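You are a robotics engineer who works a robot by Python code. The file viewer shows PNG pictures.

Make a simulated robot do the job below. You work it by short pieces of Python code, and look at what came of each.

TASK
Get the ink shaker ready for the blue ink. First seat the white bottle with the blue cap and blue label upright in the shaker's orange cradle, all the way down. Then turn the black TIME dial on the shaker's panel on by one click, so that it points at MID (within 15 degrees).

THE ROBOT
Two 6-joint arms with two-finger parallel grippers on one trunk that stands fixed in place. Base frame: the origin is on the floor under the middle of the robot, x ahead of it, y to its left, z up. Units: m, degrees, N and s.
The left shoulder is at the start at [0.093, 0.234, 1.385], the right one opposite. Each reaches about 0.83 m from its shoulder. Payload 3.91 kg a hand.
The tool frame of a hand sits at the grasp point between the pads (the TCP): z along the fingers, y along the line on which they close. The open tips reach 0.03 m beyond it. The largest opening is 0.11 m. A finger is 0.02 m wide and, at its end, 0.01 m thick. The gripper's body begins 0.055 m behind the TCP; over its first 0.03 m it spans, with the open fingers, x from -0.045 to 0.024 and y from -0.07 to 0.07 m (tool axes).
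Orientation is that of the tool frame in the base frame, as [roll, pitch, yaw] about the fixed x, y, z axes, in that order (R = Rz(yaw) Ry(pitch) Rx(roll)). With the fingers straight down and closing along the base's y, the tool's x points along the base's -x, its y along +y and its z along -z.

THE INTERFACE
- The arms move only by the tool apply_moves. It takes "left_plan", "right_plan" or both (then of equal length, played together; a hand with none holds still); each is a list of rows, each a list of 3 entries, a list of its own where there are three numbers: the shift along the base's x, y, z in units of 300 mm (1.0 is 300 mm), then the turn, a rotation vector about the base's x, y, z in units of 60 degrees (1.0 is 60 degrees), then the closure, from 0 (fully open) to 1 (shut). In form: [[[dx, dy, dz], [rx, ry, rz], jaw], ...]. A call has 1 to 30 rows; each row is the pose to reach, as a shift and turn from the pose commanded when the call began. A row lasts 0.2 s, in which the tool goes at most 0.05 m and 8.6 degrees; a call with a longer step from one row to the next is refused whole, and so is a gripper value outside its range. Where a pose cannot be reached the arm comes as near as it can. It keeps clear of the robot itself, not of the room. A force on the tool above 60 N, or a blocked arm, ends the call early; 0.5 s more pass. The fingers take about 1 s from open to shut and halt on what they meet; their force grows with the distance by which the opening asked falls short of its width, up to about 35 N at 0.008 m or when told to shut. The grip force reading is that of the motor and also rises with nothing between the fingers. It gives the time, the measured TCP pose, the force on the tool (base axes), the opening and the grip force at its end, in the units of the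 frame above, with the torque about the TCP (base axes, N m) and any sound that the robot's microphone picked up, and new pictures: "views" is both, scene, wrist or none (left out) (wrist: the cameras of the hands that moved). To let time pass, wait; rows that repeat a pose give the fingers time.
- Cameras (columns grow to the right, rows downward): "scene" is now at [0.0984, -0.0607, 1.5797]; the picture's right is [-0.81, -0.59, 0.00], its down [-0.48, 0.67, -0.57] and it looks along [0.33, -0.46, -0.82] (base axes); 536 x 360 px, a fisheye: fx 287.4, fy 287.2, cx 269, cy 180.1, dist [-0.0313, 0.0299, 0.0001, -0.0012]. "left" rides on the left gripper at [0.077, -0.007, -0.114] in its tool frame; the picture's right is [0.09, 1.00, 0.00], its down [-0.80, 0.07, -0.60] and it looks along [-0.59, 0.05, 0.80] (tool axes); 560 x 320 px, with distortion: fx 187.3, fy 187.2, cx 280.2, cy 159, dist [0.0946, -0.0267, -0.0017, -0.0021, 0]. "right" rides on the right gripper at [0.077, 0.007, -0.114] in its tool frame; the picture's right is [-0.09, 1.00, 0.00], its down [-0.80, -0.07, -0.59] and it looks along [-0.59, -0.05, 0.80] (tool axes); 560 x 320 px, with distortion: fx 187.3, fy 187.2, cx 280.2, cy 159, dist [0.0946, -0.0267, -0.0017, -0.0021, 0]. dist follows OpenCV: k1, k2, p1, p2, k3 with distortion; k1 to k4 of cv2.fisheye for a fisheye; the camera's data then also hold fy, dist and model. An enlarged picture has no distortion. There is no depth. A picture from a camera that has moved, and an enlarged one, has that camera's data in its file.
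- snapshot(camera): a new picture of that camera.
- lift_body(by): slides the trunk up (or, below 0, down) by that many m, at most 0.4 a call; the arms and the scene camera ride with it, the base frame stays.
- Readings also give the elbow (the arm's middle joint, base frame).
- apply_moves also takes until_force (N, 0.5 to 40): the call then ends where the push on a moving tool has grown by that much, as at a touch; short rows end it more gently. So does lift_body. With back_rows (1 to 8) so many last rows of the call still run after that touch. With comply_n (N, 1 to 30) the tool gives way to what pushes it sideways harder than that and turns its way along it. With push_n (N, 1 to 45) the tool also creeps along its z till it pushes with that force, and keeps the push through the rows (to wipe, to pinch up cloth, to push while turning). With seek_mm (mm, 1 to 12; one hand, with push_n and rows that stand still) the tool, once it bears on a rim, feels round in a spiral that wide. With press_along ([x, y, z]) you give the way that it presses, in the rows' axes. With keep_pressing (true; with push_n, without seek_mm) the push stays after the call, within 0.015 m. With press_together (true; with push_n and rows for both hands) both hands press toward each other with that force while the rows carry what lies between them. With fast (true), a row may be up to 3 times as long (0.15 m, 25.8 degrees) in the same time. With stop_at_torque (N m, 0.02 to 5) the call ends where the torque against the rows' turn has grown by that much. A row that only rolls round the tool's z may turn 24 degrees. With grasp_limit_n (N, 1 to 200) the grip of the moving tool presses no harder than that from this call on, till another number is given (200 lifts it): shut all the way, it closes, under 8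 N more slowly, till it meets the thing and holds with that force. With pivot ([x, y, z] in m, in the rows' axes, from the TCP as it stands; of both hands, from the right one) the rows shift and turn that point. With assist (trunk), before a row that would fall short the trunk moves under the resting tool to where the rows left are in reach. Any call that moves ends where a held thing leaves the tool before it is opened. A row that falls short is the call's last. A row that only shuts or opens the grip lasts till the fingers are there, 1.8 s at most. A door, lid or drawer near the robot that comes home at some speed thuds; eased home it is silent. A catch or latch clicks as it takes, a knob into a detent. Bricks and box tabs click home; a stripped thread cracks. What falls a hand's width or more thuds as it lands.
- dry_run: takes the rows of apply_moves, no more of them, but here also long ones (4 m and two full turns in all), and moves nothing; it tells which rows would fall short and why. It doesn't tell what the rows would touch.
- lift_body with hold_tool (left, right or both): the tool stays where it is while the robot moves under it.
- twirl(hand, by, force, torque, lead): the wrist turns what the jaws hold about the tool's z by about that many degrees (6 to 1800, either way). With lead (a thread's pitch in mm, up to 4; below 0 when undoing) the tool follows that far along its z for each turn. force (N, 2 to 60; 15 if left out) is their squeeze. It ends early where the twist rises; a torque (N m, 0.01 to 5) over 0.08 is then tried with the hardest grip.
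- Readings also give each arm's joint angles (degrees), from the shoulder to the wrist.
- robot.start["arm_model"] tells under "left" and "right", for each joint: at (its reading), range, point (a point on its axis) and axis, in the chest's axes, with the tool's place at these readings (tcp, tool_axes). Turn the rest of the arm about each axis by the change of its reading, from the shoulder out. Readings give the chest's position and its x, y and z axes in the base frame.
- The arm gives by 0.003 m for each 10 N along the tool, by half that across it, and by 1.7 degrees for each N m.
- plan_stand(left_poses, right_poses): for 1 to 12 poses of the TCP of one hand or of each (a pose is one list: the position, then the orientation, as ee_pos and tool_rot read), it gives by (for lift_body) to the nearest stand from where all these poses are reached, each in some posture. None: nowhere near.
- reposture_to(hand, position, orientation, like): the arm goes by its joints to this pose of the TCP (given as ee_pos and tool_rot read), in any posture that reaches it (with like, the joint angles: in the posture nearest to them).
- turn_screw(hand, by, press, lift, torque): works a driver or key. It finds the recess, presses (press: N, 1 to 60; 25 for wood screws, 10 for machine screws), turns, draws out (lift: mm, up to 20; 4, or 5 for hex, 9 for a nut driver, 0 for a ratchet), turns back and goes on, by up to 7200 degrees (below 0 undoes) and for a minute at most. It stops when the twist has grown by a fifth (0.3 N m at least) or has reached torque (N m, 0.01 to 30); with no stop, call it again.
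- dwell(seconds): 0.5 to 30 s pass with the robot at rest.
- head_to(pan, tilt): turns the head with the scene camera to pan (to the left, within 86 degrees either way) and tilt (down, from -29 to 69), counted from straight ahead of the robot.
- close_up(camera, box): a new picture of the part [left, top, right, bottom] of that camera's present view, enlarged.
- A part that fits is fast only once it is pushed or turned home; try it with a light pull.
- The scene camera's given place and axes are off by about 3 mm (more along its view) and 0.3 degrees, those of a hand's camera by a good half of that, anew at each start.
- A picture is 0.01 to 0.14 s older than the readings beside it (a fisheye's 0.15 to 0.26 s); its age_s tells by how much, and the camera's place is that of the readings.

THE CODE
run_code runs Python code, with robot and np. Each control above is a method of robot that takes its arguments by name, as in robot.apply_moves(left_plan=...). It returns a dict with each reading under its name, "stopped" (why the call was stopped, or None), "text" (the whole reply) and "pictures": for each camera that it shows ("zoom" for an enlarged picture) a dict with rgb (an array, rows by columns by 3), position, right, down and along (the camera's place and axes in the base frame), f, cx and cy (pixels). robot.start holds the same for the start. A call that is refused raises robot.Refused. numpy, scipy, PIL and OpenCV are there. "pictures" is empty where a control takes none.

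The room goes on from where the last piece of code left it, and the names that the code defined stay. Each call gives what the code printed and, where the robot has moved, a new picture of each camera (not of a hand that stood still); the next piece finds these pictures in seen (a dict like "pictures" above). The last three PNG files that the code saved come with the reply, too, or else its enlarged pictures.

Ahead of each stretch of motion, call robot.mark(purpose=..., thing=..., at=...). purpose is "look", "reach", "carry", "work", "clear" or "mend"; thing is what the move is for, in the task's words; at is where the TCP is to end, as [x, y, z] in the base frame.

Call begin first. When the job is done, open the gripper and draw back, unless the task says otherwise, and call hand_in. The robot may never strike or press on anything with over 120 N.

Request:
begin()

```text
The code runs in /workdir/runs/start0.
t: 0.0
left_ee_pos: [0.6414, 0.2343, 1.0486]
left_tool_rot: [180.0, -0.2, -179.9]
left_force: [-0.6, -0.5, 0.1]
left_wrist_torque: [0.02, -0.01, 0.03]
left_grip_width: 0.1101
left_finger_force: 0.0
left_joint angles: [46.3, 10.4, 0.0, 64.8, 12.3, -109.8, 7.2]
left_elbow: [0.359, 0.2655, 1.1587]
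right_ee_pos: [0.3843, -0.4794, 1.1998]
right_tool_rot: [179.8, -0.2, -180.0]
right_force: [0.2, -0.6, 0.7]
right_wrist_torque: [0.0, -0.02, -0.02]
right_grip_width: 0.1102
right_finger_force: 0.0
right_joint angles: [5.5, 86.4, 0.0, 114.2, 88.9, -96.2, 25.7]
right_elbow: [0.1139, -0.5853, 1.3611]
trunk travel left (down, up): [-0.875, 0.065]
chest position: [0.0054, -0.0015, 1.3799]
chest axes: [[1.0, 0.0004, -0.0039], [-0.0004, 1.0, 0.0016], [0.0039, -0.0016, 1.0]]
head pan, tilt: [-54.1, 55.3]
at 0 s; pictures: scene, right, left
```

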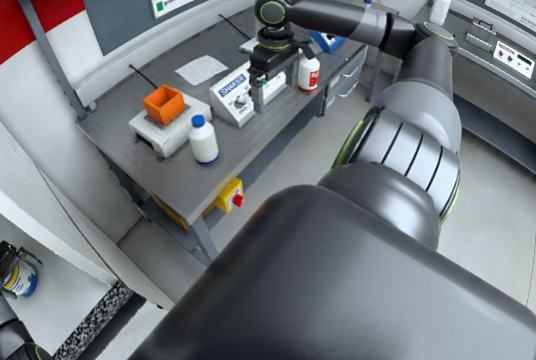

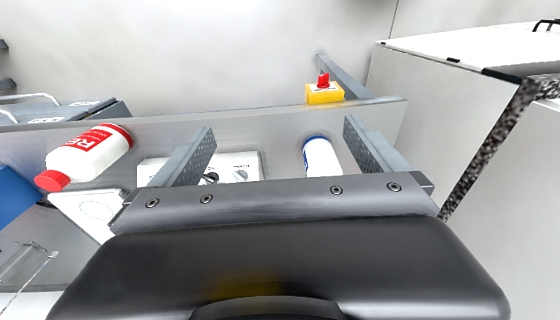

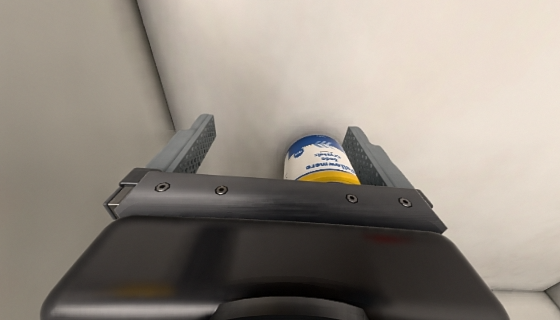

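```python
import numpy as np, cv2
from PIL import Image
print(robot.start.keys())
for k,v in robot.start['pictures'].items():
    print(k,{a:(b if a!='rgb' else b.shape) for a,b in v.items()})
print(robot.start['arm_model'])
S0=robot.start['pictures']
z1=robot.close_up(camera='scene',box=[110,60,240,180])
z2=robot.close_up(camera='scene',box=[195,45,285,135])
z3=robot.close_up(camera='scene',box=[60,0,400,230])
for z in (z1,z2,z3):
    print({a:(b if a!='rgb' else b.shape) for a,b in z['pictures']['zoom'].items()})
```

```text
dict_keys(['stopped', 'text', 't', 'left_ee_pos', 'left_tool_rot', 'left_force', 'left_wrist_torque', 'left_grip_width', 'left_finger_force', 'left_joint angles', 'left_elbow', 'right_ee_pos', 'right_tool_rot', 'right_force', 'right_wrist_torque', 'right_grip_width', 'right_finger_force', 'right_joint angles', 'right_elbow', 'trunk travel left (down, up)', 'chest position', 'chest axes', 'head pan, tilt', 'pictures', 'arm_model'])
scene {'position': array([ 0.0984, -0.0607,  1.5797]), 'right': array([-0.8094, -0.5872,  0.0023]), 'down': array([-0.4848,  0.6661, -0.5668]), 'along': array([ 0.3314, -0.4599, -0.8238]), 'f': 287.4, 'cx': 269.0, 'cy': 180.1, 'fy': 287.2, 'dist': array([-0.0313,  0.0299,  0.0001, -0.0012]), 'model': 'fisheye', 'age_s': 0.205, 'rgb': (360, 536, 3)}
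right {'position': array([ 0.3094, -0.4717,  1.3133]), 'right': array([8.760e-02, 9.962e-01, 6.000e-04]), 'down': array([ 0.8025, -0.0708,  0.5925]), 'along': array([ 0.5903, -0.0514, -0.8056]), 'f': 187.3, 'cx': 280.2, 'cy': 159.0, 'fy': 187.2, 'dist': array([ 0.0946, -0.0267, -0.0017, -0.0021,  0.    ]), 'model': 'radial', 'age_s': 0.017, 'rgb': (320, 560, 3)}
left {'position': array([0.5639, 0.2271, 1.1618]), 'right': array([-8.810e-02,  9.961e-01,  3.000e-04]), 'down': array([0.8012, 0.0706, 0.5943]), 'along': array([ 0.5918,  0.0526, -0.8043]), 'f': 187.3, 'cx': 280.2, 'cy': 159.0, 'fy': 187.2, 'dist': array([ 0.0946, -0.0267, -0.0017, -0.0021,  0.    ]), 'model': 'radial', 'age_s': 0.015, 'rgb': (320, 560, 3)}
{'left': {'at': [46.3, 10.37, 0.0, 64.76, 12.34, -109.8, 7.22], 'range': [[-66.0, 170.0], [-23.0, 147.0], [0.0, 0.0], [2.0, 144.0], [-164.0, 164.0], [-115.0, 115.0], [-172.0, 172.0]], 'point': [[0.0746, 0.1672, 0.0002], [0.0871, 0.2359, 0.0053], [0.1631, 0.2467, -0.0663], [0.3542, 0.2682, -0.2194], [0.4478, 0.2607, -0.2056], [0.6315, 0.2376, -0.1375], [0.6318, 0.2375, -0.1925]], 'axis': [[0.001, -0.9693, -0.2459], [0.6881, -0.1777, 0.7035], [0.0, 0.0, 0.0], [-0.0491, -0.9787, -0.1992], [-0.9311, 0.117, -0.3454], [-0.1252, -0.9921, 0.0014], [-0.0069, 0.0023, 1.0]], 'slides': [False, False, False, False, False, False, False], 'tcp': [0.6328, 0.2372, -0.3275], 'tool_axes': [[-1.0, -0.0005, -0.0069], [-0.0005, 1.0, -0.0023], [0.0069, -0.0023, -1.0]]}, 'right': {'at': [5.49, 86.43, 0.0, 114.24, 88.94, -96.19, 25.7], 'range': [[-66.0, 170.0], [-23.0, 147.0], [0.0, 0.0], [2.0, 144.0], [-164.0, 164.0], [-115.0, 115.0], [-172.0, 172.0]], 'point': [[0.0746, -0.1628, 0.0007], [0.0762, -0.2328, 0.0009], [0.0793, -0.3375, -0.0053], [0.1065, -0.5815, -0.0178], [0.1983, -0.5595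, -0.0077], [0.3748, -0.4744, 0.0145], [0.3751, -0.4745, -0.0405]], 'axis': [[-0.001, -0.9685, 0.2489], [-0.995, -0.0238, -0.0966], [0.0, 0.0, 0.0], [-0.095, -0.0617, 0.9936], [0.8951, 0.4314, 0.1124], [0.4337, -0.901, 0.0042], [0.0059, -0.0018, -1.0]], 'slides': [False, False, False, False, False, False, False], 'tcp': [0.3759, -0.4748, -0.1755], 'tool_axes': [[-1.0, -0.0002, -0.0059], [-0.0001, 1.0, -0.0018], [0.0059, -0.0018, -1.0]]}}
{'position': array([ 0.0984, -0.0607,  1.5797]), 'right': array([-0.8094, -0.5872,  0.0023]), 'down': array([-0.4848,  0.6661, -0.5668]), 'along': array([ 0.3314, -0.4599, -0.8238]), 'f': 940.8, 'cx': 631.1, 'cy': 506.5, 'age_s': 0.205, 'rgb': (536, 536, 3)}
{'position': array([ 0.0984, -0.0607,  1.5797]), 'right': array([-0.8094, -0.5872,  0.0023]), 'down': array([-0.4848,  0.6661, -0.5668]), 'along': array([ 0.3314, -0.4599, -0.8238]), 'f': 1460.0, 'cx': 433.6, 'cy': 767.3, 'age_s': 0.205, 'rgb': (536, 536, 3)}
{'position': array([ 0.0984, -0.0607,  1.5797]), 'right': array([-0.8094, -0.5872,  0.0023]), 'down': array([-0.4848,  0.6661, -0.5668]), 'along': array([ 0.3314, -0.4599, -0.8238]), 'f': 320.1, 'cx': 349.1, 'cy': 383.4, 'age_s': 0.205, 'rgb': (536, 536, 3)}
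at 0 s; pictures: 002_zoom.png, 003_zoom.png, 004_zoom.png
```

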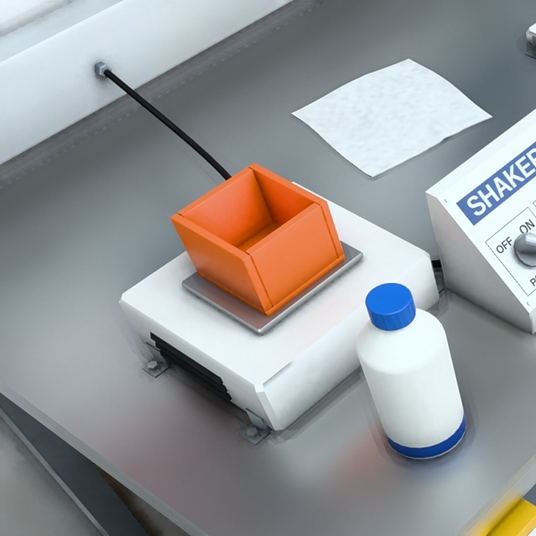

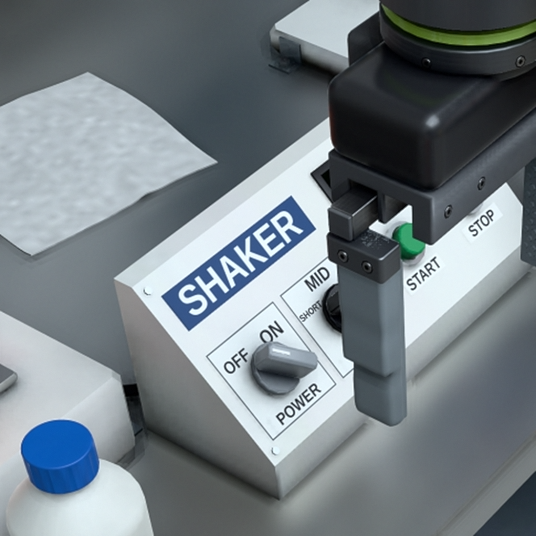

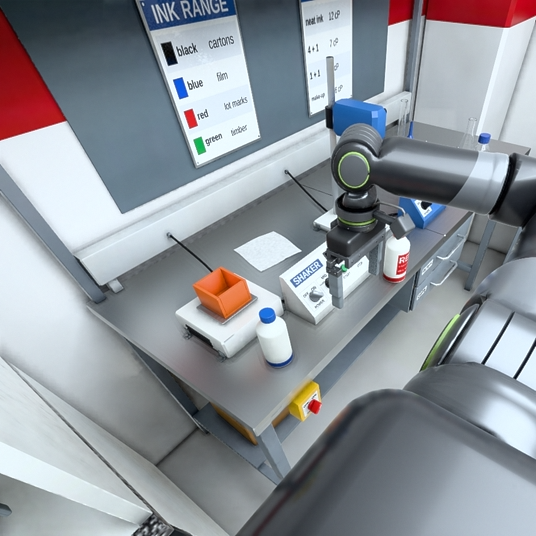

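```python
Z={}
Z['s1']=z1['pictures']['zoom'];Z['s2']=z2['pictures']['zoom'];Z['s3']=z3['pictures']['zoom']
Z['r1']=robot.close_up(camera='right',box=[280,115,370,195])['pictures']['zoom']
Z['r2']=robot.close_up(camera='right',box=[130,120,280,210])['pictures']['zoom']
Z['s4']=robot.close_up(camera='scene',box=[280,0,400,100])['pictures']['zoom']
for k in ('r1','r2','s4'): print({a:(b if a!='rgb' else b.shape) for a,b in Z[k].items()})
```

```text
{'position': array([ 0.3094, -0.4717,  1.3133]), 'right': array([8.760e-02, 9.962e-01, 6.000e-04]), 'down': array([ 0.8025, -0.0708,  0.5925]), 'along': array([ 0.5903, -0.0514, -0.8056]), 'f': 748.2, 'cx': 103.9, 'cy': 174.6, 'age_s': 0.017, 'rgb': (318, 560, 3)}
{'position': array([ 0.3094, -0.4717,  1.3133]), 'right': array([8.760e-02, 9.962e-01, 6.000e-04]), 'down': array([ 0.8025, -0.0708,  0.5925]), 'along': array([ 0.5903, -0.0514, -0.8056]), 'f': 665.3, 'cx': 534.0, 'cy': 137.8, 'age_s': 0.017, 'rgb': (318, 560, 3)}
{'position': array([ 0.0984, -0.0607,  1.5797]), 'right': array([-0.8094, -0.5872,  0.0023]), 'down': array([-0.4848,  0.6661, -0.5668]), 'along': array([ 0.3314, -0.4599, -0.8238]), 'f': 985.6, 'cx': -39.2, 'cy': 804.9, 'age_s': 0.205, 'rgb': (536, 536, 3)}
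at 0 s; pictures: 005_zoom.png, 006_zoom.png, 007_zoom.png
```

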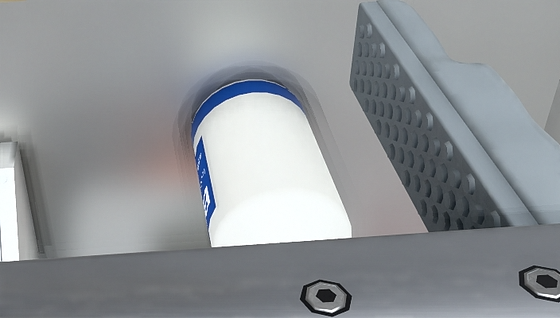

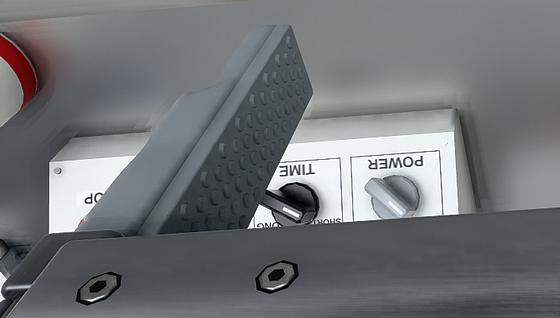

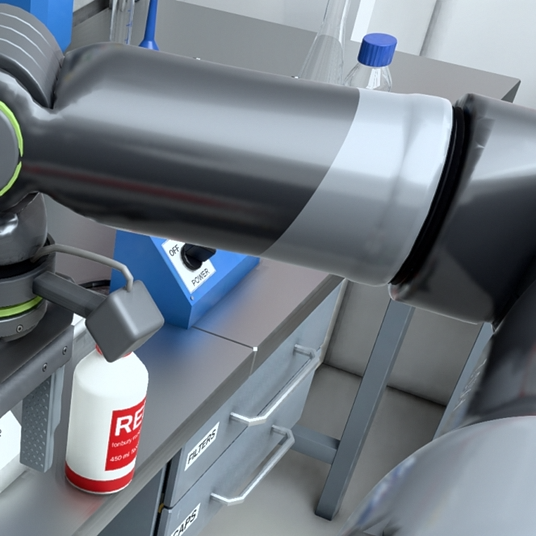

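```python
def ray(p,u,v):
    if 'dist' in p and p.get('dist') is not None:
        K=np.array([[p['f'],0,p['cx']],[0,p.get('fy',p['f']),p['cy']],[0,0,1.]])
        pt=np.array([[[u,v]]],float)
        if p['model']=='fisheye': x,y=cv2.fisheye.undistortPoints(pt,K,np.array(p['dist'],float))[0,0]
        else: x,y=cv2.undistortPoints(pt,K,np.array(p['dist'],float))[0,0]
    else:
        x=(u-p['cx'])/p['f'];y=(v-p['cy'])/p['f']
    d=x*np.array(p['right'])+y*np.array(p['down'])+np.array(p['along'])
    return np.array(p['position'],float),d/np.linalg.norm(d)
def tri(*obs):
    A=np.zeros((3,3));b=np.zeros(3);rs=[]
    for p,u,v in obs:
        o,d=ray(p,u,v);M=np.eye(3)-np.outer(d,d);A+=M;b+=M@o;rs.append((o,M))
    X=np.linalg.solve(A,b)
    return X,[round(float(np.linalg.norm(M@(X-o)))*1000,1) for o,M in rs]
def onz(p,u,v,z):
    o,d=ray(p,u,v);return o+d*(z-o[2])/d[2]
def proj(p,X):
    X=np.atleast_2d(X)-np.array(p['position'])
    c=np.stack([X@np.array(p['right']),X@np.array(p['down']),X@np.array(p['along'])],1)
    if 'dist' in p and p.get('dist') is not None:
        K=np.array([[p['f'],0,p['cx']],[0,p.get('fy',p['f']),p['cy']],[0,0,1.]])
        if p['model']=='fisheye': return cv2.fisheye.projectPoints(c[None],np.zeros(3),np.zeros(3),K,np.array(p['dist'],float))[0][0]
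        return cv2.projectPoints(c,np.zeros(3),np.zeros(3),K,np.array(p['dist'],float))[0][:,0]
    return np.stack([p['cx']+p['f']*c[:,0]/c[:,2],p['cy']+p['f']*c[:,1]/c[:,2]],1)
np.set_printoptions(precision=4,suppress=True)
print('screw',tri((Z['s2'],276,451),(Z['r2'],446,142)))
print('corner bottom',tri((Z['s2'],279,499),(Z['r2'],456,110)))
print('corner top',tri((Z['s2'],274,466),(Z['r2'],453,131)))
print('power box corner L',tri((Z['s2'],271,441),(Z['r2'],440,151)))
print('power box corner R',tri((Z['s2'],336,383),(Z['r2'],350,156)))
print('estop',tri((S0['scene'],238,201),(S0['right'],324,78)))
Z['s5']=robot.close_up(camera='scene',box=[135,75,195,135])['pictures']['zoom']
Z['s6']=robot.close_up(camera='scene',box=[173,108,233,168])['pictures']['zoom']
Z['r3']=robot.close_up(camera='right',box=[180,145,270,195])['pictures']['zoom']
```

```text
screw (array([ 0.5815, -0.5579,  0.9361]), [2.0, 2.0])
corner bottom (array([ 0.5807, -0.5544,  0.8973]), [2.0, 2.0])
corner top (array([ 0.58  , -0.5535,  0.9268]), [1.2, 1.2])
power box corner L (array([ 0.5903, -0.5637,  0.9351]), [1.6, 1.6])
power box corner R (array([ 0.5873, -0.6276,  0.9384]), [1.0, 1.0])
estop (array([ 0.4406, -0.3717,  0.8053]), [1.1, 1.1])
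at 0 s; pictures: 008_zoom.png, 009_zoom.png, 010_zoom.png
```

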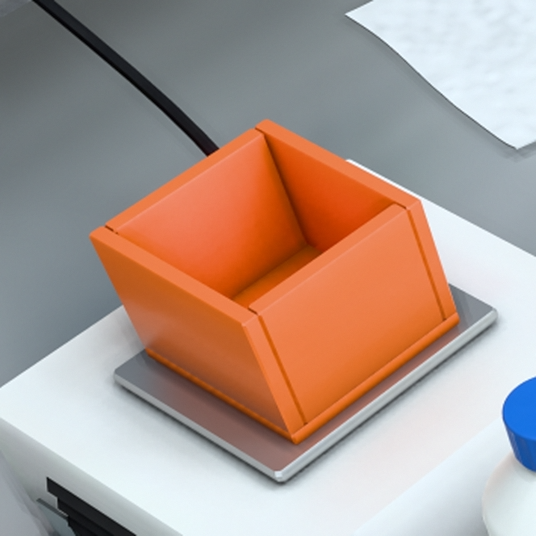

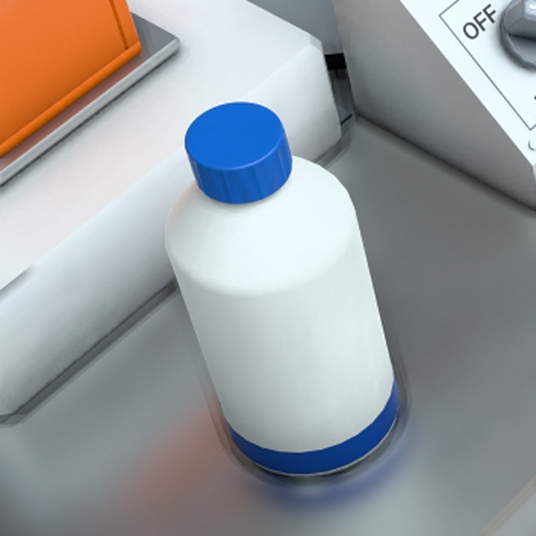

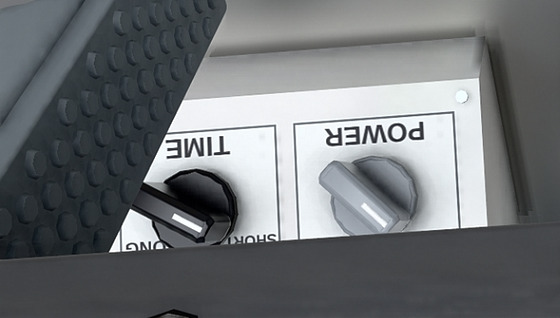

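```python
from scipy.optimize import least_squares
def up(p,box,s=3,name='a.png',pts=None):
    im=Image.fromarray(p['rgb'].astype(np.uint8)).crop(box); im=im.resize((im.width*s,im.height*s),Image.BICUBIC)
    a=np.array(im)
    if pts is not None:
        for u,v in pts: cv2.circle(a,(int(round((u+.5-box[0])*s-.5)),int(round((v+.5-box[1])*s-.5))),1,(255,0,255),-1)
    Image.fromarray(a).save(name)
def circ(c,r,z,n=360):
    t=np.linspace(0,2*np.pi,n,endpoint=False);return np.stack([c[0]+r*np.cos(t),c[1]+r*np.sin(t),np.full(n,z)],1)
def axis_dist(p,u,v,c):
    o,d=ray(p,u,v);n=np.array([-d[1],d[0]]);n/=np.linalg.norm(n);return abs(n@(np.array(c)-o[:2]))
sil=[('s6',178,282),('s6',222,410),('s6',360,228),('s6',392,370),('r1',197,175),('r1',208,235),('r1',312,125),('r1',346,210)]
# upper edge of blue band, and bottom
band=[('s6',245,438),('s6',300,453),('s6',355,438),('s6',385,405),('r1',210,110),('r1',250,93),('r1',285,98)]
bot=[('s6',270,472),('s6',315,476),('s6',365,458),('r1',215,91),('r1',252,79),('r1',280,84)]
def f(x):
    c=x[:2];R=x[2];r=[]
    for k,u,v in sil:r.append(axis_dist(Z[k],u,v,c)-R)
    for k,u,v in band:r.append(np.linalg.norm(onz(Z[k],u,v,x[3])[:2]-c)-R)
    for k,u,v in bot:r.append(np.linalg.norm(onz(Z[k],u,v,x[4])[:2]-c)-R)
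    return np.array(r)
s=least_squares(f,[.55,-.4,.033,.92,.90]);print(s.x,s.fun*1000)
c=s.x[:2]
def zat(p,u,v,c):
    o,d=ray(p,u,v);t=(np.array(c)-o[:2])@d[:2]/(d[:2]@d[:2]);return o+t*d
print('cap top',zat(Z['s6'],236,137,c))
zt=zat(Z['s6'],236,137,c)[2]
for u,v in [(186,140),(286,133),(236,102),(238,170)]: print(np.linalg.norm(onz(Z['s6'],u,v,zt)[:2]-c))
pts=np.vstack([proj(Z['s6'],circ(c,s.x[2],z,90)) for z in (s.x[3],s.x[4],1.0,1.01)]+[proj(Z['s6'],circ(c,.017,z,60)) for z in (zt,zt-.018)])
up(Z['s6'],(130,60,450,510),2,'a.png',pts)
for zz in (0.9,):
  for u,v in [(273,432),(438,300),(135,335)]: print('housing',onz(Z['s1'],u,v,zz))
for zz in (1.0,1.02,1.04):
  P=[onz(Z['s5'],u,v,zz) for u,v in [(89,235),(266,119),(420,200),(245,325)]];print(zz,np.array(P),np.mean(P,0))
```

```text
[ 0.5822 -0.4009  0.037   0.9142  0.8979] [-0.6453 -0.8844  1.1663  1.3083  0.6331  0.1975  1.1256  0.4647 -0.5025
  1.0161  2.2794  1.3202 -1.3682 -2.6051 -1.8392  0.7291  1.2116  1.8414
 -1.9405 -2.1983 -1.3097]
cap top [ 0.5818 -0.4015  1.0567]
0.017802703102727635
0.01923094886230949
0.019336515579482894
0.01763538700808703
housing [ 0.6893 -0.3127  0.9   ]
housing [ 0.6849 -0.5323  0.9   ]
housing [ 0.8957 -0.3166  0.9   ]
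1.0 [[ 0.8798 -0.3965  1.    ]
 [ 0.8809 -0.4998  1.    ]
 [ 0.7786 -0.5007  1.    ]
 [ 0.7775 -0.3975  1.    ]] [ 0.8292 -0.4486  1.    ]
1.02 [[ 0.8529 -0.3849  1.02  ]
 [ 0.8539 -0.4846  1.02  ]
 [ 0.7552 -0.4855  1.02  ]
 [ 0.7541 -0.3859  1.02  ]] [ 0.804  -0.4352  1.02  ]
1.04 [[ 0.8259 -0.3733  1.04  ]
 [ 0.8269 -0.4695  1.04  ]
 [ 0.7317 -0.4703  1.04  ]
 [ 0.7307 -0.3743  1.04  ]] [ 0.7788 -0.4218  1.04  ]
at 0 s; pictures: a.png
```

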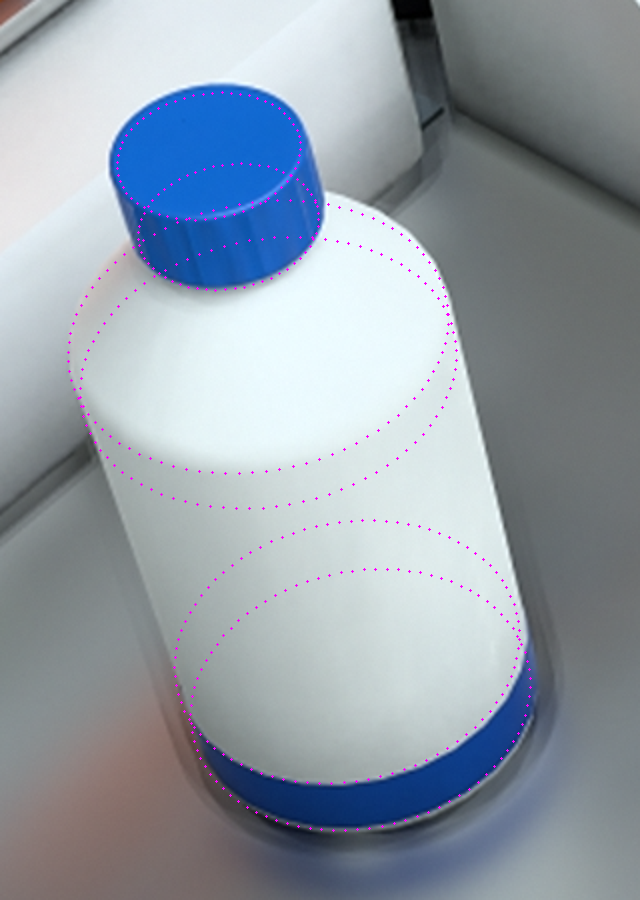

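```python
from scipy.spatial.transform import Rotation as Rot
def onplane(p,u,v,P,n):
    o,d=ray(p,u,v);n=np.array(n,float);return o+d*((np.array(P)-o)@n)/(d@n)
for u,v in [(114,278),(132,285),(274,466),(279,499),(146,428)]:
    print(onplane(Z['s2'],u,v,[0,-.554,0],[0,1,0]))
print('bench edge',onz(Z['s3'],255,437,.9),onz(Z['s3'],410,277,.9),onz(Z['s3'],87,309,.9))
print('red',onz(Z['s4'],100,472,.9))
print('panel bottom edge', onz(Z['s2'],279,499,.898),onz(Z['s2'],520,275,.898),onz(Z['s2'],146,428,.898))
print('panel edge r', onz(Z['r2'],453,131,.927),onz(Z['r2'],50,160,.927))
A=onz(Z['s5'],245,325,1.035);print('cradle bottom',zat(Z['s5'],296,442,A[:2]),A)
AM=robot.start['arm_model']['right']
chest0=np.array(robot.start['chest position']);CA=np.array(robot.start['chest axes']).T
def fk(q,dz=0,allp=False):
    R=np.eye(3);t=np.zeros(3);pts=[]
    for i in range(7):
        p=np.array(AM['point'][i]);pts.append(R@p+t)
        if i==2: continue
        a=np.array(AM['axis'][i]);a=a/np.linalg.norm(a)
        Ri=Rot.from_rotvec(a*np.radians(q[i]-AM['at'][i])).as_matrix()
        t=R@(p-Ri@p)+t;R=R@Ri
    P=CA@(R@np.array(AM['tcp'])+t)+chest0+[0,0,dz];Rt=CA@R@np.array(AM['tool_axes']).T
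    if allp: return P,Rt,[CA@p+chest0+[0,0,dz] for p in pts]
    return P,Rt
idx=[0,1,3,4,5,6]
lo=np.array([AM['range'][i][0] for i in idx]);hi=np.array([AM['range'][i][1] for i in idx])
def ik(P,R,q0,dz=0):
    def full(x):
        q=np.zeros(7);q[idx]=x;return q
    def f(x):
        p,r=fk(full(x),dz);return np.r_[(p-P)*1000,Rot.from_matrix(r@R.T).as_rotvec()*300]
    s=least_squares(f,np.clip(np.array(q0)[idx],lo+1e-3,hi-1e-3),bounds=(lo,hi))
    return full(s.x),np.linalg.norm(s.fun)
R0=np.diag([-1.,1,-1])
def Rtool(tilt,yaw,roll=0):
    return Rot.from_euler('z',yaw,degrees=True).as_matrix()@Rot.from_euler('y',-tilt,degrees=True).as_matrix()@R0@Rot.from_euler('z',roll,degrees=True).as_matrix()
q0=np.array(robot.start['right_joint angles']);print(fk(q0))
for tilt in (30,45,55,65,75):
  for yaw in (0,-15):
    out=[]
    for P in ([.582,-.401,1.0],[.79,-.426,1.15],[.79,-.426,1.075]):
        q,e=ik(np.array(P),Rtool(tilt,yaw),q0);out.append((q[idx].round(0),round(e,1)))
    print(tilt,yaw,out)
```

```text
[ 0.6953 -0.554   1.0155]
[ 0.6801 -0.554   1.0172]
[ 0.5794 -0.554   0.9255]
[ 0.5785 -0.554   0.8969]
[ 0.695  -0.554   0.8951]
bench edge [ 0.4593 -0.1906  0.9   ] [ 0.4608 -0.9096  0.9   ] [ 1.1825 -0.1919  0.9   ]
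red [ 0.508  -0.8864  0.9   ]
panel bottom edge [ 0.5777 -0.5532  0.898 ] [ 0.5801 -0.8358  0.898 ] [ 0.6925 -0.5519  0.898 ]
panel edge r [ 0.5813 -0.5535  0.927 ] [ 0.5813 -0.8542  0.927 ]
cradle bottom [ 0.7364 -0.3774  0.9706] [ 0.7365 -0.3772  1.035 ]
(array([ 0.381 , -0.4761,  1.2021]), array([[-1.    ,  0.0002,  0.0023],
       [ 0.0001,  1.    , -0.0003],
       [-0.0023, -0.0003, -1.    ]]))
30 0 [(array([ 17.,  31.,  89.,  30., -76.,   4.]), np.float64(0.0)), (array([ 67.,  30.,  24.,  27., -66., -15.]), np.float64(0.0)), (array([ 69.,  28.,   7.,  30., -51., -21.]), np.float64(5.7))]
30 -15 [(array([ 18.,  28.,  91.,  18., -79.,  19.]), np.float64(0.0)), (array([ 66.,  28.,  28.,  17., -68.,   5.]), np.float64(0.0)), (array([ 69.,  26.,   7.,  18., -50.,   1.]), np.float64(2.1))]
45 0 [(array([ 10.,  31.,  93.,  28., -58.,   5.]), np.float64(0.0)), (array([ 53.,  31.,  47.,  31., -59.,  -9.]), np.float64(0.0)), (array([ 52.,  28.,  37.,  33., -48., -15.]), np.float64(0.0))]
45 -15 [(array([ 11.,  26.,  95.,  11., -63.,  22.]), np.float64(0.0)), (array([ 53.,  28.,  50.,  15., -61.,  11.]), np.float64(0.0)), (array([ 51.,  25.,  41.,  14., -49.,  10.]), np.float64(0.0))]
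55 0 [(array([  6.,  30.,  94.,  26., -44.,   5.]), np.float64(0.0)), (array([ 47.,  31.,  54.,  33., -50.,  -8.]), np.float64(0.0)), (array([ 46.,  28.,  44.,  36., -39., -16.]), np.float64(0.0))]
55 -15 [(array([  7.,  24.,  96.,   4., -51.,  25.]), np.float64(0.0)), (array([ 47.,  27.,  57.,  12., -53.,  14.]), np.float64(0.0)), (array([ 45.,  24.,  47.,  10., -41.,  14.]), np.float64(0.0))]
65 0 [(array([  3.,  28.,  92.,  25., -30.,   4.]), np.float64(0.0)), (array([ 43.,  31.,  57.,  36., -38.,  -9.]), np.float64(0.0)), (array([ 42.,  28.,  46.,  43., -27., -21.]), np.float64(0.0))]
65 -15 [(array([  4.,  22.,  95.,  -5., -37.,  30.]), np.float64(0.0)), (array([ 43.,  26.,  61.,   6., -42.,  19.]), np.float64(0.0)), (array([ 41.,  23.,  50.,   3., -29.,  20.]), np.float64(0.0))]
75 0 [(array([  1.,  27.,  88.,  28., -15.,  -1.]), np.float64(0.0)), (array([ 39.,  30.,  58.,  40., -26., -14.]), np.float64(0.0)), (array([ 39.,  27.,  44.,  63., -15., -41.]), np.float64(0.0))]
75 -15 [(array([  2.,  20.,  91., -21., -24.,  42.]), np.float64(0.0)), (array([ 40.,  25.,  61.,  -2., -30.,  26.]), np.float64(0.0)), (array([ 39.,  22.,  48., -12., -17.,  34.]), np.float64(0.0))]
at 0 s; pictures: none, as the robot has not moved
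```

```python
from scipy.spatial.transform import Slerp
from scipy.interpolate import CubicSpline, PchipInterpolator
last=robot.start
def pose(r=None):
    r=r or last
    return np.array(r['right_ee_pos'],float),Rot.from_euler('xyz',r['right_tool_rot'],degrees=True).as_matrix()
def plan(wps,jaw0,vmax=0.035,wmax=7.0,n=None,base=None):
    """smooth path through wps [(P,R,jaw)], eased at both ends"""
    P0,Rr=base or pose()
    X=[np.r_[0,0,0,0,0,0,jaw0]]
    for P,R,j in wps: X.append(np.r_[np.array(P)-P0,np.degrees(Rot.from_matrix(R@Rr.T).as_rotvec()),j])
    X=np.array(X);d=np.diff(X,axis=0)
    seg=np.maximum(np.maximum(np.linalg.norm(d[:,:3],axis=1)/vmax,np.linalg.norm(d[:,3:6],axis=1)/wmax),1e-3)
    s=np.r_[0,np.cumsum(seg)];F=PchipInterpolator(s,X)
    N=n or max(2,int(np.ceil(s[-1]))+2)
    while True:
        w=np.minimum(1,np.minimum(np.arange(1,N+1),np.arange(N,0,-1))/2.5);u=np.cumsum(w)/w.sum()*s[-1]
        Y=F(np.minimum(u,s[-1]));D=np.diff(np.vstack([X[0],Y]),axis=0)
        if np.linalg.norm(D[:,:3],axis=1).max()<0.048 and np.linalg.norm(D[:,3:6],axis=1).max()<8.3: break
        N+=1
    return [[(y[:3]/0.3).tolist(),(y[3:6]/60).tolist(),float(np.clip(y[6],0,1))] for y in Y]
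def go(rows,**k):
    global last
    last=robot.apply_moves(right_plan=rows,**k)
    print({a:last[a] for a in last if a in('stopped','t') or a.startswith('right_')})
    extra=[l for l in last['text'].split('\n') if not l.startswith(('left_','right_','t:','chest a','head','trunk'))]
    print(extra)
    return last
rows=plan([([0.45,-0.425,1.115],Rtool(47,0),0)],0)
print(len(rows),robot.dry_run(right_plan=rows)['text'])
robot.mark(purpose='reach',thing='white bottle with the blue cap and blue label',at=[0.578,-0.401,0.997])
r=go(rows,views='both')
W1=r['pictures']
```

```text
9 every row is in reach
{'stopped': None, 't': 2.8, 'right_ee_pos': [0.4472, -0.4226, 1.1151], 'right_tool_rot': [-179.7, 47.2, -179.6], 'right_force': [0.4, 0.2, 0.3], 'right_wrist_torque': [0.01, 0.02, 0.02], 'right_grip_width': 0.1102, 'right_finger_force': 0.1, 'right_joint angles': [-13.4, 65.5, 0.0, 127.5, 35.4, -53.9, 38.6], 'right_elbow': [0.0461, -0.553, 1.237]}
["right joints allow a turn about the tool's z of: [130.0, -210.0]", 'chest position: [0.005, -0.0012, 1.3799]']
at 3 s; pictures: scene, right
```

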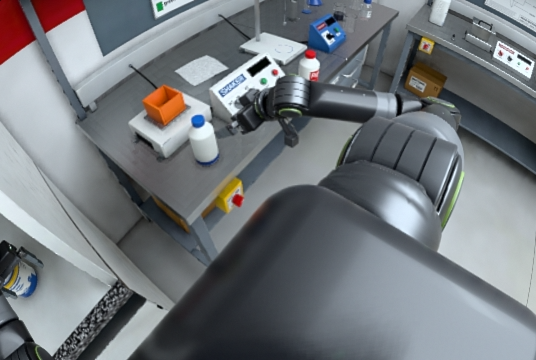

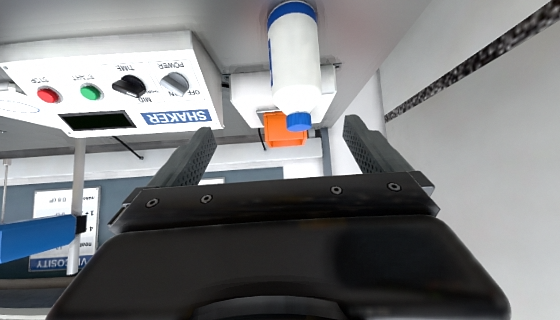

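```python
print(fk(last['right_joint angles'])[0])
Z['w1']=robot.close_up(camera='right',box=[235,95,335,155])['pictures']['zoom']
Z['w2']=robot.close_up(camera='right',box=[100,52,200,112])['pictures']['zoom']
Z['w3']=robot.close_up(camera='right',box=[215,0,375,135])['pictures']['zoom']
for k in ('w1','w2','w3'): print({a:(b if a!='rgb' else b.shape) for a,b in Z[k].items()})
print({a:(b if a!='rgb' else b.shape) for a,b in W1['scene'].items()})
```

```text
[ 0.4437 -0.4209  1.1178]
{'position': array([ 0.3117, -0.4166,  1.1355]), 'right': array([0.0581, 0.9964, 0.0611]), 'down': array([ 0.1073, -0.0671,  0.9919]), 'along': array([ 0.9925, -0.051 , -0.1107]), 'f': 1005.5, 'cx': 254.4, 'cy': 339.5, 'age_s': 0.041, 'rgb': (318, 560, 3)}
{'position': array([ 0.3117, -0.4166,  1.1355]), 'right': array([0.0581, 0.9964, 0.0611]), 'down': array([ 0.1073, -0.0671,  0.9919]), 'along': array([ 0.9925, -0.051 , -0.1107]), 'f': 1013.5, 'cx': 943.7, 'cy': 555.1, 'age_s': 0.041, 'rgb': (318, 560, 3)}
{'position': array([ 0.3117, -0.4166,  1.1355]), 'right': array([0.0581, 0.9964, 0.0611]), 'down': array([ 0.1073, -0.0671,  0.9919]), 'along': array([ 0.9925, -0.051 , -0.1107]), 'f': 467.6, 'cx': 244.1, 'cy': 376.5, 'age_s': 0.041, 'rgb': (318, 560, 3)}
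{'position': array([ 0.0979, -0.0603,  1.5797]), 'right': array([-0.8096, -0.5869,  0.0021]), 'down': array([-0.4844,  0.6661, -0.5671]), 'along': array([ 0.3315, -0.4602, -0.8236]), 'f': 287.4, 'cx': 269.0, 'cy': 180.1, 'fy': 287.2, 'dist': array([-0.0313,  0.0299,  0.0001, -0.0012]), 'model': 'fisheye', 'age_s': 0.195, 'rgb': (360, 536, 3)}
at 3 s; pictures: 014_zoom.png, 015_zoom.png, 016_zoom.png
```

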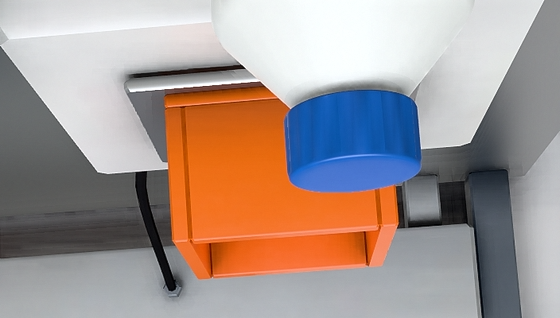

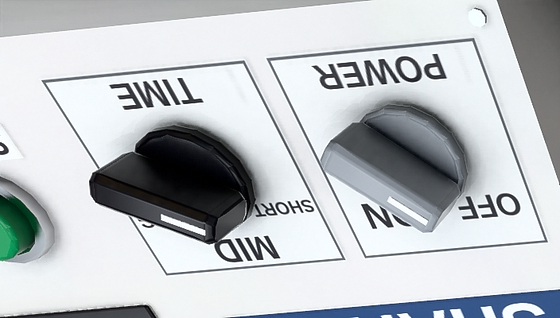

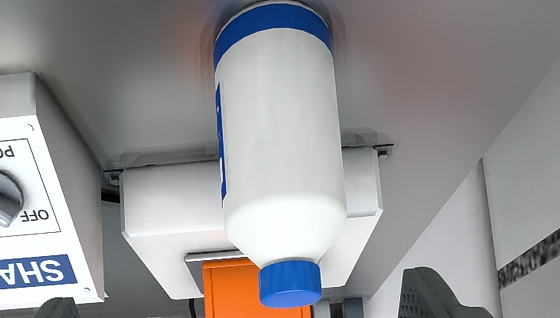

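```python
C=[]
for a,b in [((89,235),(382,266)),((266,119),(197,279)),((420,200),(173,242)),((245,325),(398,225))]:
    X,e=tri((Z['s5'],*a),(Z['w1'],*b));C.append(X);print(X,e)
C=np.array(C);print('centre',C.mean(0))
print('cradle bottom -y near',tri((Z['s5'],459,320),(Z['w1'],165,98)))
print('plate -y near',tri((Z['s5'],497,311),(Z['w1'],126,82)))
print('cap top',tri((Z['s6'],236,137),(Z['w1'],354,173)))
sil2=sil+[('w3',216,75),('w3',224,215),('w3',335,70),('w3',346,205)]
def f(x):
    c=x[:2];R=x[2];return np.array([axis_dist(Z[k],u,v,c)-R for k,u,v in sil2])
s=least_squares(f,[.58,-.4,.036]);print(s.x,s.fun*1000)
print('screw',tri((Z['s2'],276,451),(Z['r3'],461,96),(Z['w2'],478,16)))
for n,a,b,c_ in [('pw BL',(271,441),(454,111),(486,39)),('pw BR',(336,383),(294,123),(267,57))]:
    print(n,tri((Z['s2'],*a),(Z['r3'],*b),(Z['w2'],*c_)))
print('pw TL',tri((Z['s2'],206,354),(Z['w2'],548,241)))
print('pw TR',tri((Z['s2'],273,301),(Z['w2'],364,257)))
print('time TL',tri((Z['s2'],280,295),(Z['w2'],344,259)))
print('time BL',tri((Z['s2'],343,377),(Z['r3'],275,125),(Z['w2'],245,61)))
zc=C[:,2].mean()
for u,v in [(113,235),(263,136),(398,204),(249,309)]: print('inner',onz(Z['s5'],u,v,zc))
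A=onz(Z['s5'],263,136,zc);print('floor corner',zat(Z['s5'],308,245,A[:2]))
```

```text
[ 0.8233 -0.3736  1.0436] [2.1, 2.1]
[ 0.8236 -0.4692  1.0437] [2.0, 2.0]
[ 0.7276 -0.4687  1.0444] [1.4, 1.4]
[ 0.7277 -0.3738  1.0439] [1.6, 1.6]
centre [ 0.7756 -0.4213  1.0439]
cradle bottom -y near (array([ 0.7267, -0.4686,  0.9813]), [1.7, 1.7])
plate -y near (array([ 0.7222, -0.4853,  0.9755]), [0.4, 0.4])
cap top (array([ 0.5784, -0.3998,  1.0615]), [1.2, 1.2])
[ 0.5804 -0.4007  0.0369] [ 0.1602 -0.0783  0.3147  0.4564  1.1411  0.7082  0.327  -0.3303 -1.353
 -1.1836  0.2377 -0.4002]
screw (array([ 0.582 , -0.5585,  0.9361]), [2.3, 1.6, 1.2])
pw BL (array([ 0.5878, -0.5608,  0.939 ]), [2.1, 2.1, 2.6])
pw BR (array([ 0.5866, -0.6261,  0.9401]), [1.5, 1.2, 0.8])
pw TL (array([ 0.6317, -0.5599,  0.9845]), [0.1, 0.1])
pw TR (array([ 0.6302, -0.6229,  0.9853]), [0.1, 0.1])
time TL (array([ 0.6303, -0.63  ,  0.9854]), [0.1, 0.1])
time BL (array([ 0.5868, -0.6335,  0.9403]), [1.8, 1.3, 1.1])
inner [ 0.8127 -0.3769  1.0439]
inner [ 0.8135 -0.4577  1.0439]
inner [ 0.7326 -0.4601  1.0439]
inner [ 0.7322 -0.3793  1.0439]
floor corner [ 0.8128 -0.4589  0.9858]
at 3 s; pictures: none, as the robot has not moved
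```

```python
RG=Rtool(60,0)
G=np.array([0.576,-0.4007,0.9975])
rows=plan([(G-0.075*RG[:,2],RG,0),(G,RG,0)],0,vmax=0.028)
print(len(rows),robot.dry_run(right_plan=rows)['text'])
r=go(rows,views='both')
W2=r['pictures']
Z['g1']=robot.close_up(camera='scene',box=[165,95,255,185])['pictures']['zoom']
```

```text
9 every row is in reach
{'stopped': None, 't': 5.0, 'right_ee_pos': [0.5787, -0.4002, 0.9971], 'right_tool_rot': [180.0, 59.9, 179.9], 'right_force': [0.4, -0.2, 0.4], 'right_wrist_torque': [-0.01, 0.02, 0.0], 'right_grip_width': 0.1102, 'right_finger_force': 0.0, 'right_joint angles': [3.2, 29.2, 0.0, 94.5, 24.9, -37.0, 5.2], 'right_elbow': [0.1188, -0.406, 1.0755]}
["right joints allow a turn about the tool's z of: [160.0, -170.0]", 'chest position: [0.0056, -0.0012, 1.3803]']
at 5 s; pictures: scene, right, 019_zoom.png
```

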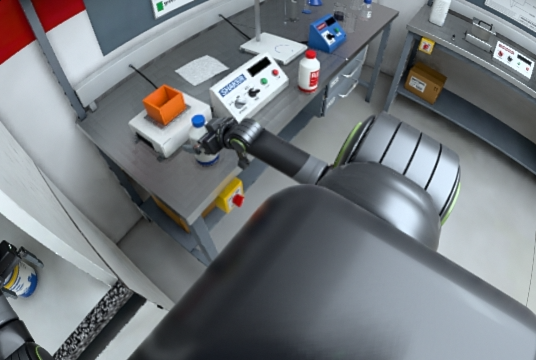

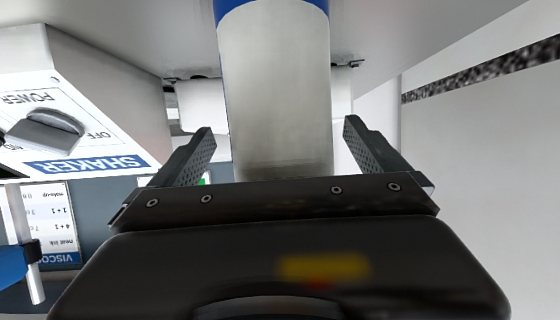

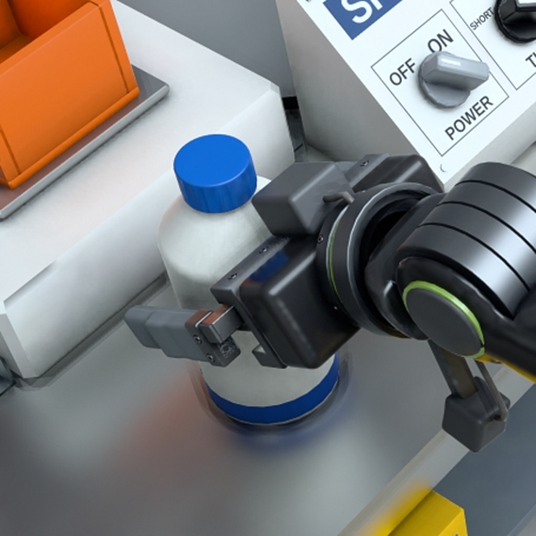

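```python
Z['g2']=robot.close_up(camera='right',box=[190,0,370,185])['pictures']['zoom']
Z['p1']=robot.close_up(camera='scene',box=[225,65,285,125])['pictures']['zoom']
Z['g3']=robot.close_up(camera='right',box=[200,0,345,100])['pictures']['zoom']
p=Z['g2'];print({a:(b if a!='rgb' else b.shape) for a,b in p.items()})
p=Z['g3'];print({a:(b if a!='rgb' else b.shape) for a,b in p.items()})
```

```text
{'position': array([ 0.4426, -0.3937,  0.9868]), 'right': array([0.0465, 0.996 , 0.0763]), 'down': array([-0.1135, -0.0706,  0.991 ]), 'along': array([ 0.9924, -0.0547,  0.1098]), 'f': 337.0, 'cx': 279.7, 'cy': 271.3, 'age_s': 0.027, 'rgb': (318, 560, 3)}
{'position': array([ 0.4426, -0.3937,  0.9868]), 'right': array([0.0465, 0.996 , 0.0763]), 'down': array([-0.1135, -0.0706,  0.991 ]), 'along': array([ 0.9924, -0.0547,  0.1098]), 'f': 637.6, 'cx': 304.2, 'cy': 513.4, 'age_s': 0.027, 'rgb': (318, 560, 3)}
at 5 s; pictures: 021_zoom.png, 022_zoom.png, 023_zoom.png
```

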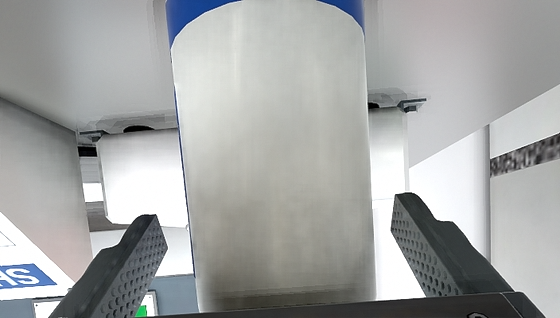

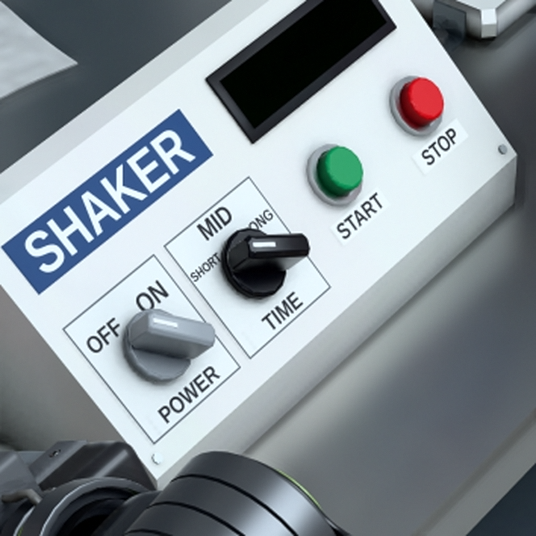

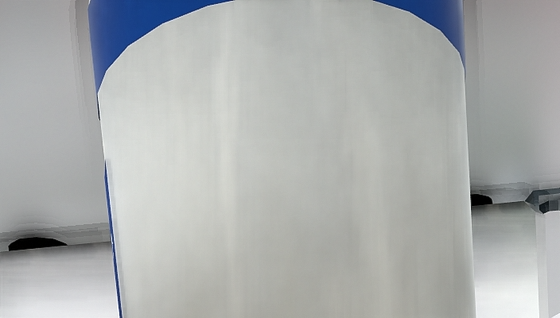

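```python
sil3=[('g2',170,45),('g2',196,290),('g2',365,40),('g2',376,290),('g3',94,60),('g3',119,310),('g3',465,50),('g3',475,310)]
for R in (0.036,0.037):
    s=least_squares(lambda x:np.array([axis_dist(Z[k],u,v,x)-R for k,u,v in sil3]),[.58,-.4]);print(R,s.x,s.fun*1000)
silh=[t for t in sil2 if t[0]!='s6']+sil3
s=least_squares(lambda x:np.array([axis_dist(Z[k],u,v,x[:2])-x[2] for k,u,v in silh]),[.58,-.4,.037]);print(s.x,s.fun*1000)
P,R=pose()
for sgn in(-1,1):
    print(proj(Z['g2'],np.array([P+R@np.array([xx,sgn*.055,.03]) for xx in(-.01,.01)])))
print(proj(Z['g1'],np.array([P+R@np.array([xx,.06,.03]) for xx in(-.01,.01)])))
```

```text
0.036 [ 0.5804 -0.3994] [-0.0401 -0.1246  0.0655 -0.071  -0.0413  0.2043  0.171  -0.1672]
0.037 [ 0.5842 -0.3995] [-0.0412 -0.1281  0.0673 -0.073  -0.0425  0.21    0.1757 -0.1718]
[ 0.5866 -0.3997  0.0376] [ 0.7466  0.304   0.9491  0.2774 -0.5607 -0.3875 -0.323  -0.9757 -0.0759
 -0.1642  0.0958 -0.0468 -0.0771  0.1794  0.2059 -0.1473]
[[173.8377 249.9572]
 [162.095  214.1274]]
[[395.668  233.1626]
 [400.7963 194.6463]]
[[114.3913 305.0304]
 [136.9925 336.5122]]
at 5 s; pictures: none, as the robot has not moved
```

```python
r=go([[[0,0,0],[0,0,0],1.0]],views='both')
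W3=r['pictures']
Z['h1']=robot.close_up(camera='right',box=[190,0,370,185])['pictures']['zoom']
Z['h2']=robot.close_up(camera='scene',box=[173,108,233,168])['pictures']['zoom']
```

```text
{'stopped': None, 't': 6.5, 'right_ee_pos': [0.578, -0.4025, 0.9974], 'right_tool_rot': [179.8, 59.7, 179.6], 'right_force': [-1.6, 0.9, 0.5], 'right_mean force': [-0.43, 0.42, 0.04], 'right_wrist_torque': [-0.03, -0.01, 0.02], 'right_grip_width': 0.0689, 'right_finger_force': 35.4, 'right_joint angles': [3.2, 29.3, 0.0, 94.6, 25.1, -37.3, 5.2], 'right_elbow': [0.1206, -0.4074, 1.0774]}
["right joints allow a turn about the tool's z of: [160.0, -170.0]", 'chest position: [0.0044, -0.0012, 1.3802]']
at 7 s; pictures: scene, right, 025_zoom.png, 026_zoom.png
```

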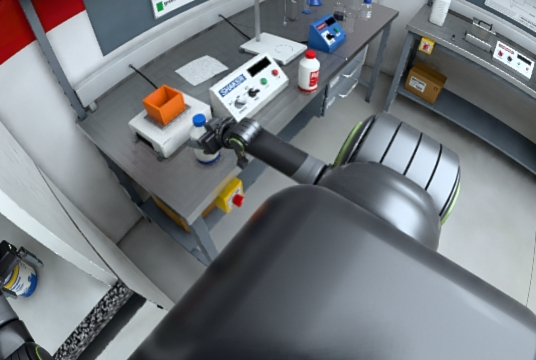

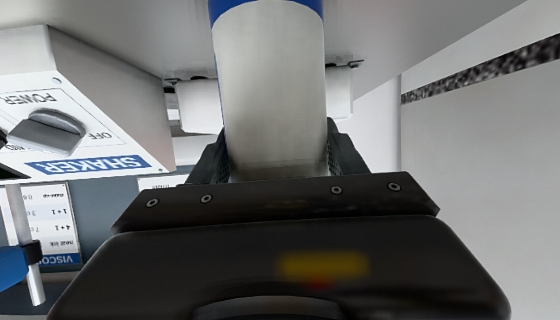

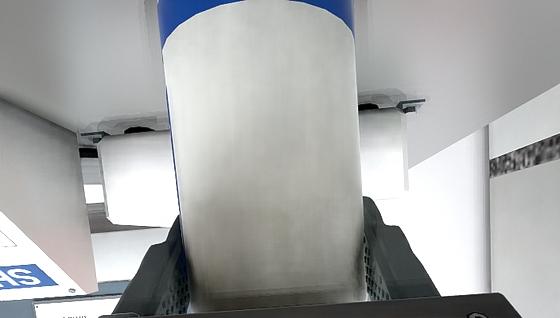

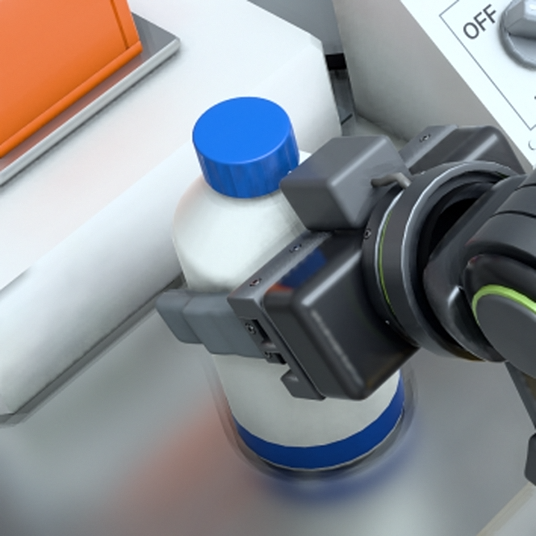

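```python
sil4=[('h1',162,45),('h1',188,280),('h1',354,40),('h1',366,280)]
for R_ in (0.036,0.0365):
    s=least_squares(lambda x:np.array([axis_dist(Z[k],u,v,x)-R_ for k,u,v in sil4]),[.58,-.4]);print(R_,s.x,s.fun*1000)
print('cap now',onz(Z['h2'],244,132,1.06),'cap before',onz(Z['s6'],236,137,1.06))
# bundle adjustment with camera mounting errors
tracks={
 'c0':[('s5',89,235),('w1',382,266)],'c1':[('s5',266,119),('w1',197,279)],'c2':[('s5',420,200),('w1',173,242)],'c3':[('s5',245,325),('w1',398,225)],
 'cb':[('s5',459,320),('w1',165,98)],
 'cap':[('s6',236,137),('w1',354,173)],
 'screw':[('s2',276,451),('r3',461,96),('w2',478,16),('p1',157,459)],
 'pBL':[('s2',271,441),('r3',454,111),('w2',486,39),('p1',153,444)],
 'pBR':[('s2',336,383),('r3',294,123),('w2',267,57),('p1',240,367)],
 'pTL':[('s2',206,354),('w2',548,241),('p1',63,328)],
 'pTR':[('s2',273,301),('w2',364,257),('p1',154,255)],
 'tTL':[('s2',280,295),('w2',344,259),('p1',164,247)],
 'tBL':[('r3',275,125),('w2',245,61),('p1',250,358)],
 'tBR':[('w2',42,81),('p1',330,287)],
 'tTR':[('w2',167,274),('p1',249,177)],
}
grp=lambda k:'S' if k[0] in 'sp' or k in('g1','h2') else 'H'
pg={'r':0,'w':1,'g':2,'h':3}
def corr(k,x):
    p=dict(Z[k]);B=np.stack([p['right'],p['down'],p['along']],1)
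    e=x[:6] if grp(k)=='S' else x[6:12]
    pos=np.array(p['position'])+B@e[:3];B=B@Rot.from_rotvec(e[3:]).as_matrix()
    if grp(k)=='H':
        e=x[12+6*pg[k[0]]:18+6*pg[k[0]]];pos=pos+e[:3];B=Rot.from_rotvec(e[3:]).as_matrix()@B
    p.update(position=pos,right=B[:,0],down=B[:,1],along=B[:,2]);return p
sig=np.r_[.002,.002,.004,[np.radians(.25)]*3,.0012,.0012,.002,[np.radians(.15)]*3,np.tile(np.r_[[.0006]*3,[np.radians(.1)]*3],4)]
names=list(tracks);X0=np.array([tri(*[(Z[k],u,v) for k,u,v in tracks[n]])[0] for n in names])
def res(x):
    cams={k:corr(k,x) for k in Z if k!='h2' and k!='g1'};r=list(x[:36]/sig);X=x[39:].reshape(-1,3)
    for n,Xi in zip(names,X):
        for k,u,v in tracks[n]: r+=list((proj(cams[k],Xi)[0]-[u,v])/1.5)
    for k,u,v in sil2+sil3: r.append((axis_dist(cams[k],u,v,x[36:38])-x[38])/.0005)
    r+=list((X[names.index('cap')][:2]-x[36:38])/.0005); r.append((x[38]-.036)/.0005)
    return np.array(r)
s=least_squares(res,np.r_[np.zeros(36),.58,-.4,.036,X0.ravel()],x_scale=1e-3)
XB=s.x;print('rms',np.sqrt(np.mean(s.fun**2)),'cam',XB[:36]/sig,'bottle',XB[36:39])
PT=dict(zip(names,XB[39:].reshape(-1,3)))
for n in names:print(n,PT[n])
CC=np.mean([PT['c%d'%i] for i in range(4)],0);print('cradle',CC)
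s2_=least_squares(lambda x:np.array([axis_dist(corr(k,XB),u,v,x)-XB[38] for k,u,v in sil4]),[.58,-.4]);print('bottle now',s2_.x, onz(corr('h2',XB),244,132,PT['cap'][2]))
```

```text
0.036 [ 0.58   -0.4021] [ 0.0673 -0.0678  0.1188 -0.1193]
0.0365 [ 0.5819 -0.4022] [ 0.0682 -0.0688  0.1204 -0.1209]
cap now [ 0.5782 -0.4026  1.06  ] cap before [ 0.5788 -0.3994  1.06  ]
rms 0.5867019635571358 cam [-0.4475 -0.1415 -0.1557  0.5518 -0.8038  1.0619 -0.082   0.7959 -0.3797
 -0.0341  0.9391 -0.5182  0.4108  0.3637 -0.236   0.3547 -0.2664 -0.2439
 -0.2166 -0.2373  0.1935 -0.6915  0.2155  0.6442 -0.3162 -0.188   0.
  0.0131  0.0033 -0.0824 -0.      0.     -0.     -0.     -0.      0.    ] bottle [ 0.5828 -0.3995  0.037 ]
c0 [ 0.8289 -0.3732  1.0447]
c1 [ 0.8299 -0.4697  1.0445]
c2 [ 0.7335 -0.4695  1.045 ]
c3 [ 0.7328 -0.3734  1.0448]
cb [ 0.7335 -0.4697  0.9807]
cap [ 0.5828 -0.3997  1.0619]
screw [ 0.5851 -0.5586  0.9361]
pBL [ 0.5898 -0.5602  0.9405]
pBR [ 0.5892 -0.6264  0.9405]
pTL [ 0.6384 -0.5626  0.9828]
pTR [ 0.6371 -0.6267  0.9834]
tTL [ 0.6369 -0.6337  0.9837]
tBL [ 0.589  -0.6334  0.9411]
tBR [ 0.588  -0.6971  0.9421]
tTR [ 0.6359 -0.6969  0.9845]
cradle [ 0.7813 -0.4215  1.0448]
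bottle now [ 0.5829 -0.4022] [ 0.5823 -0.4029  1.0619]
at 7 s; pictures: none, as the robot has not moved
```

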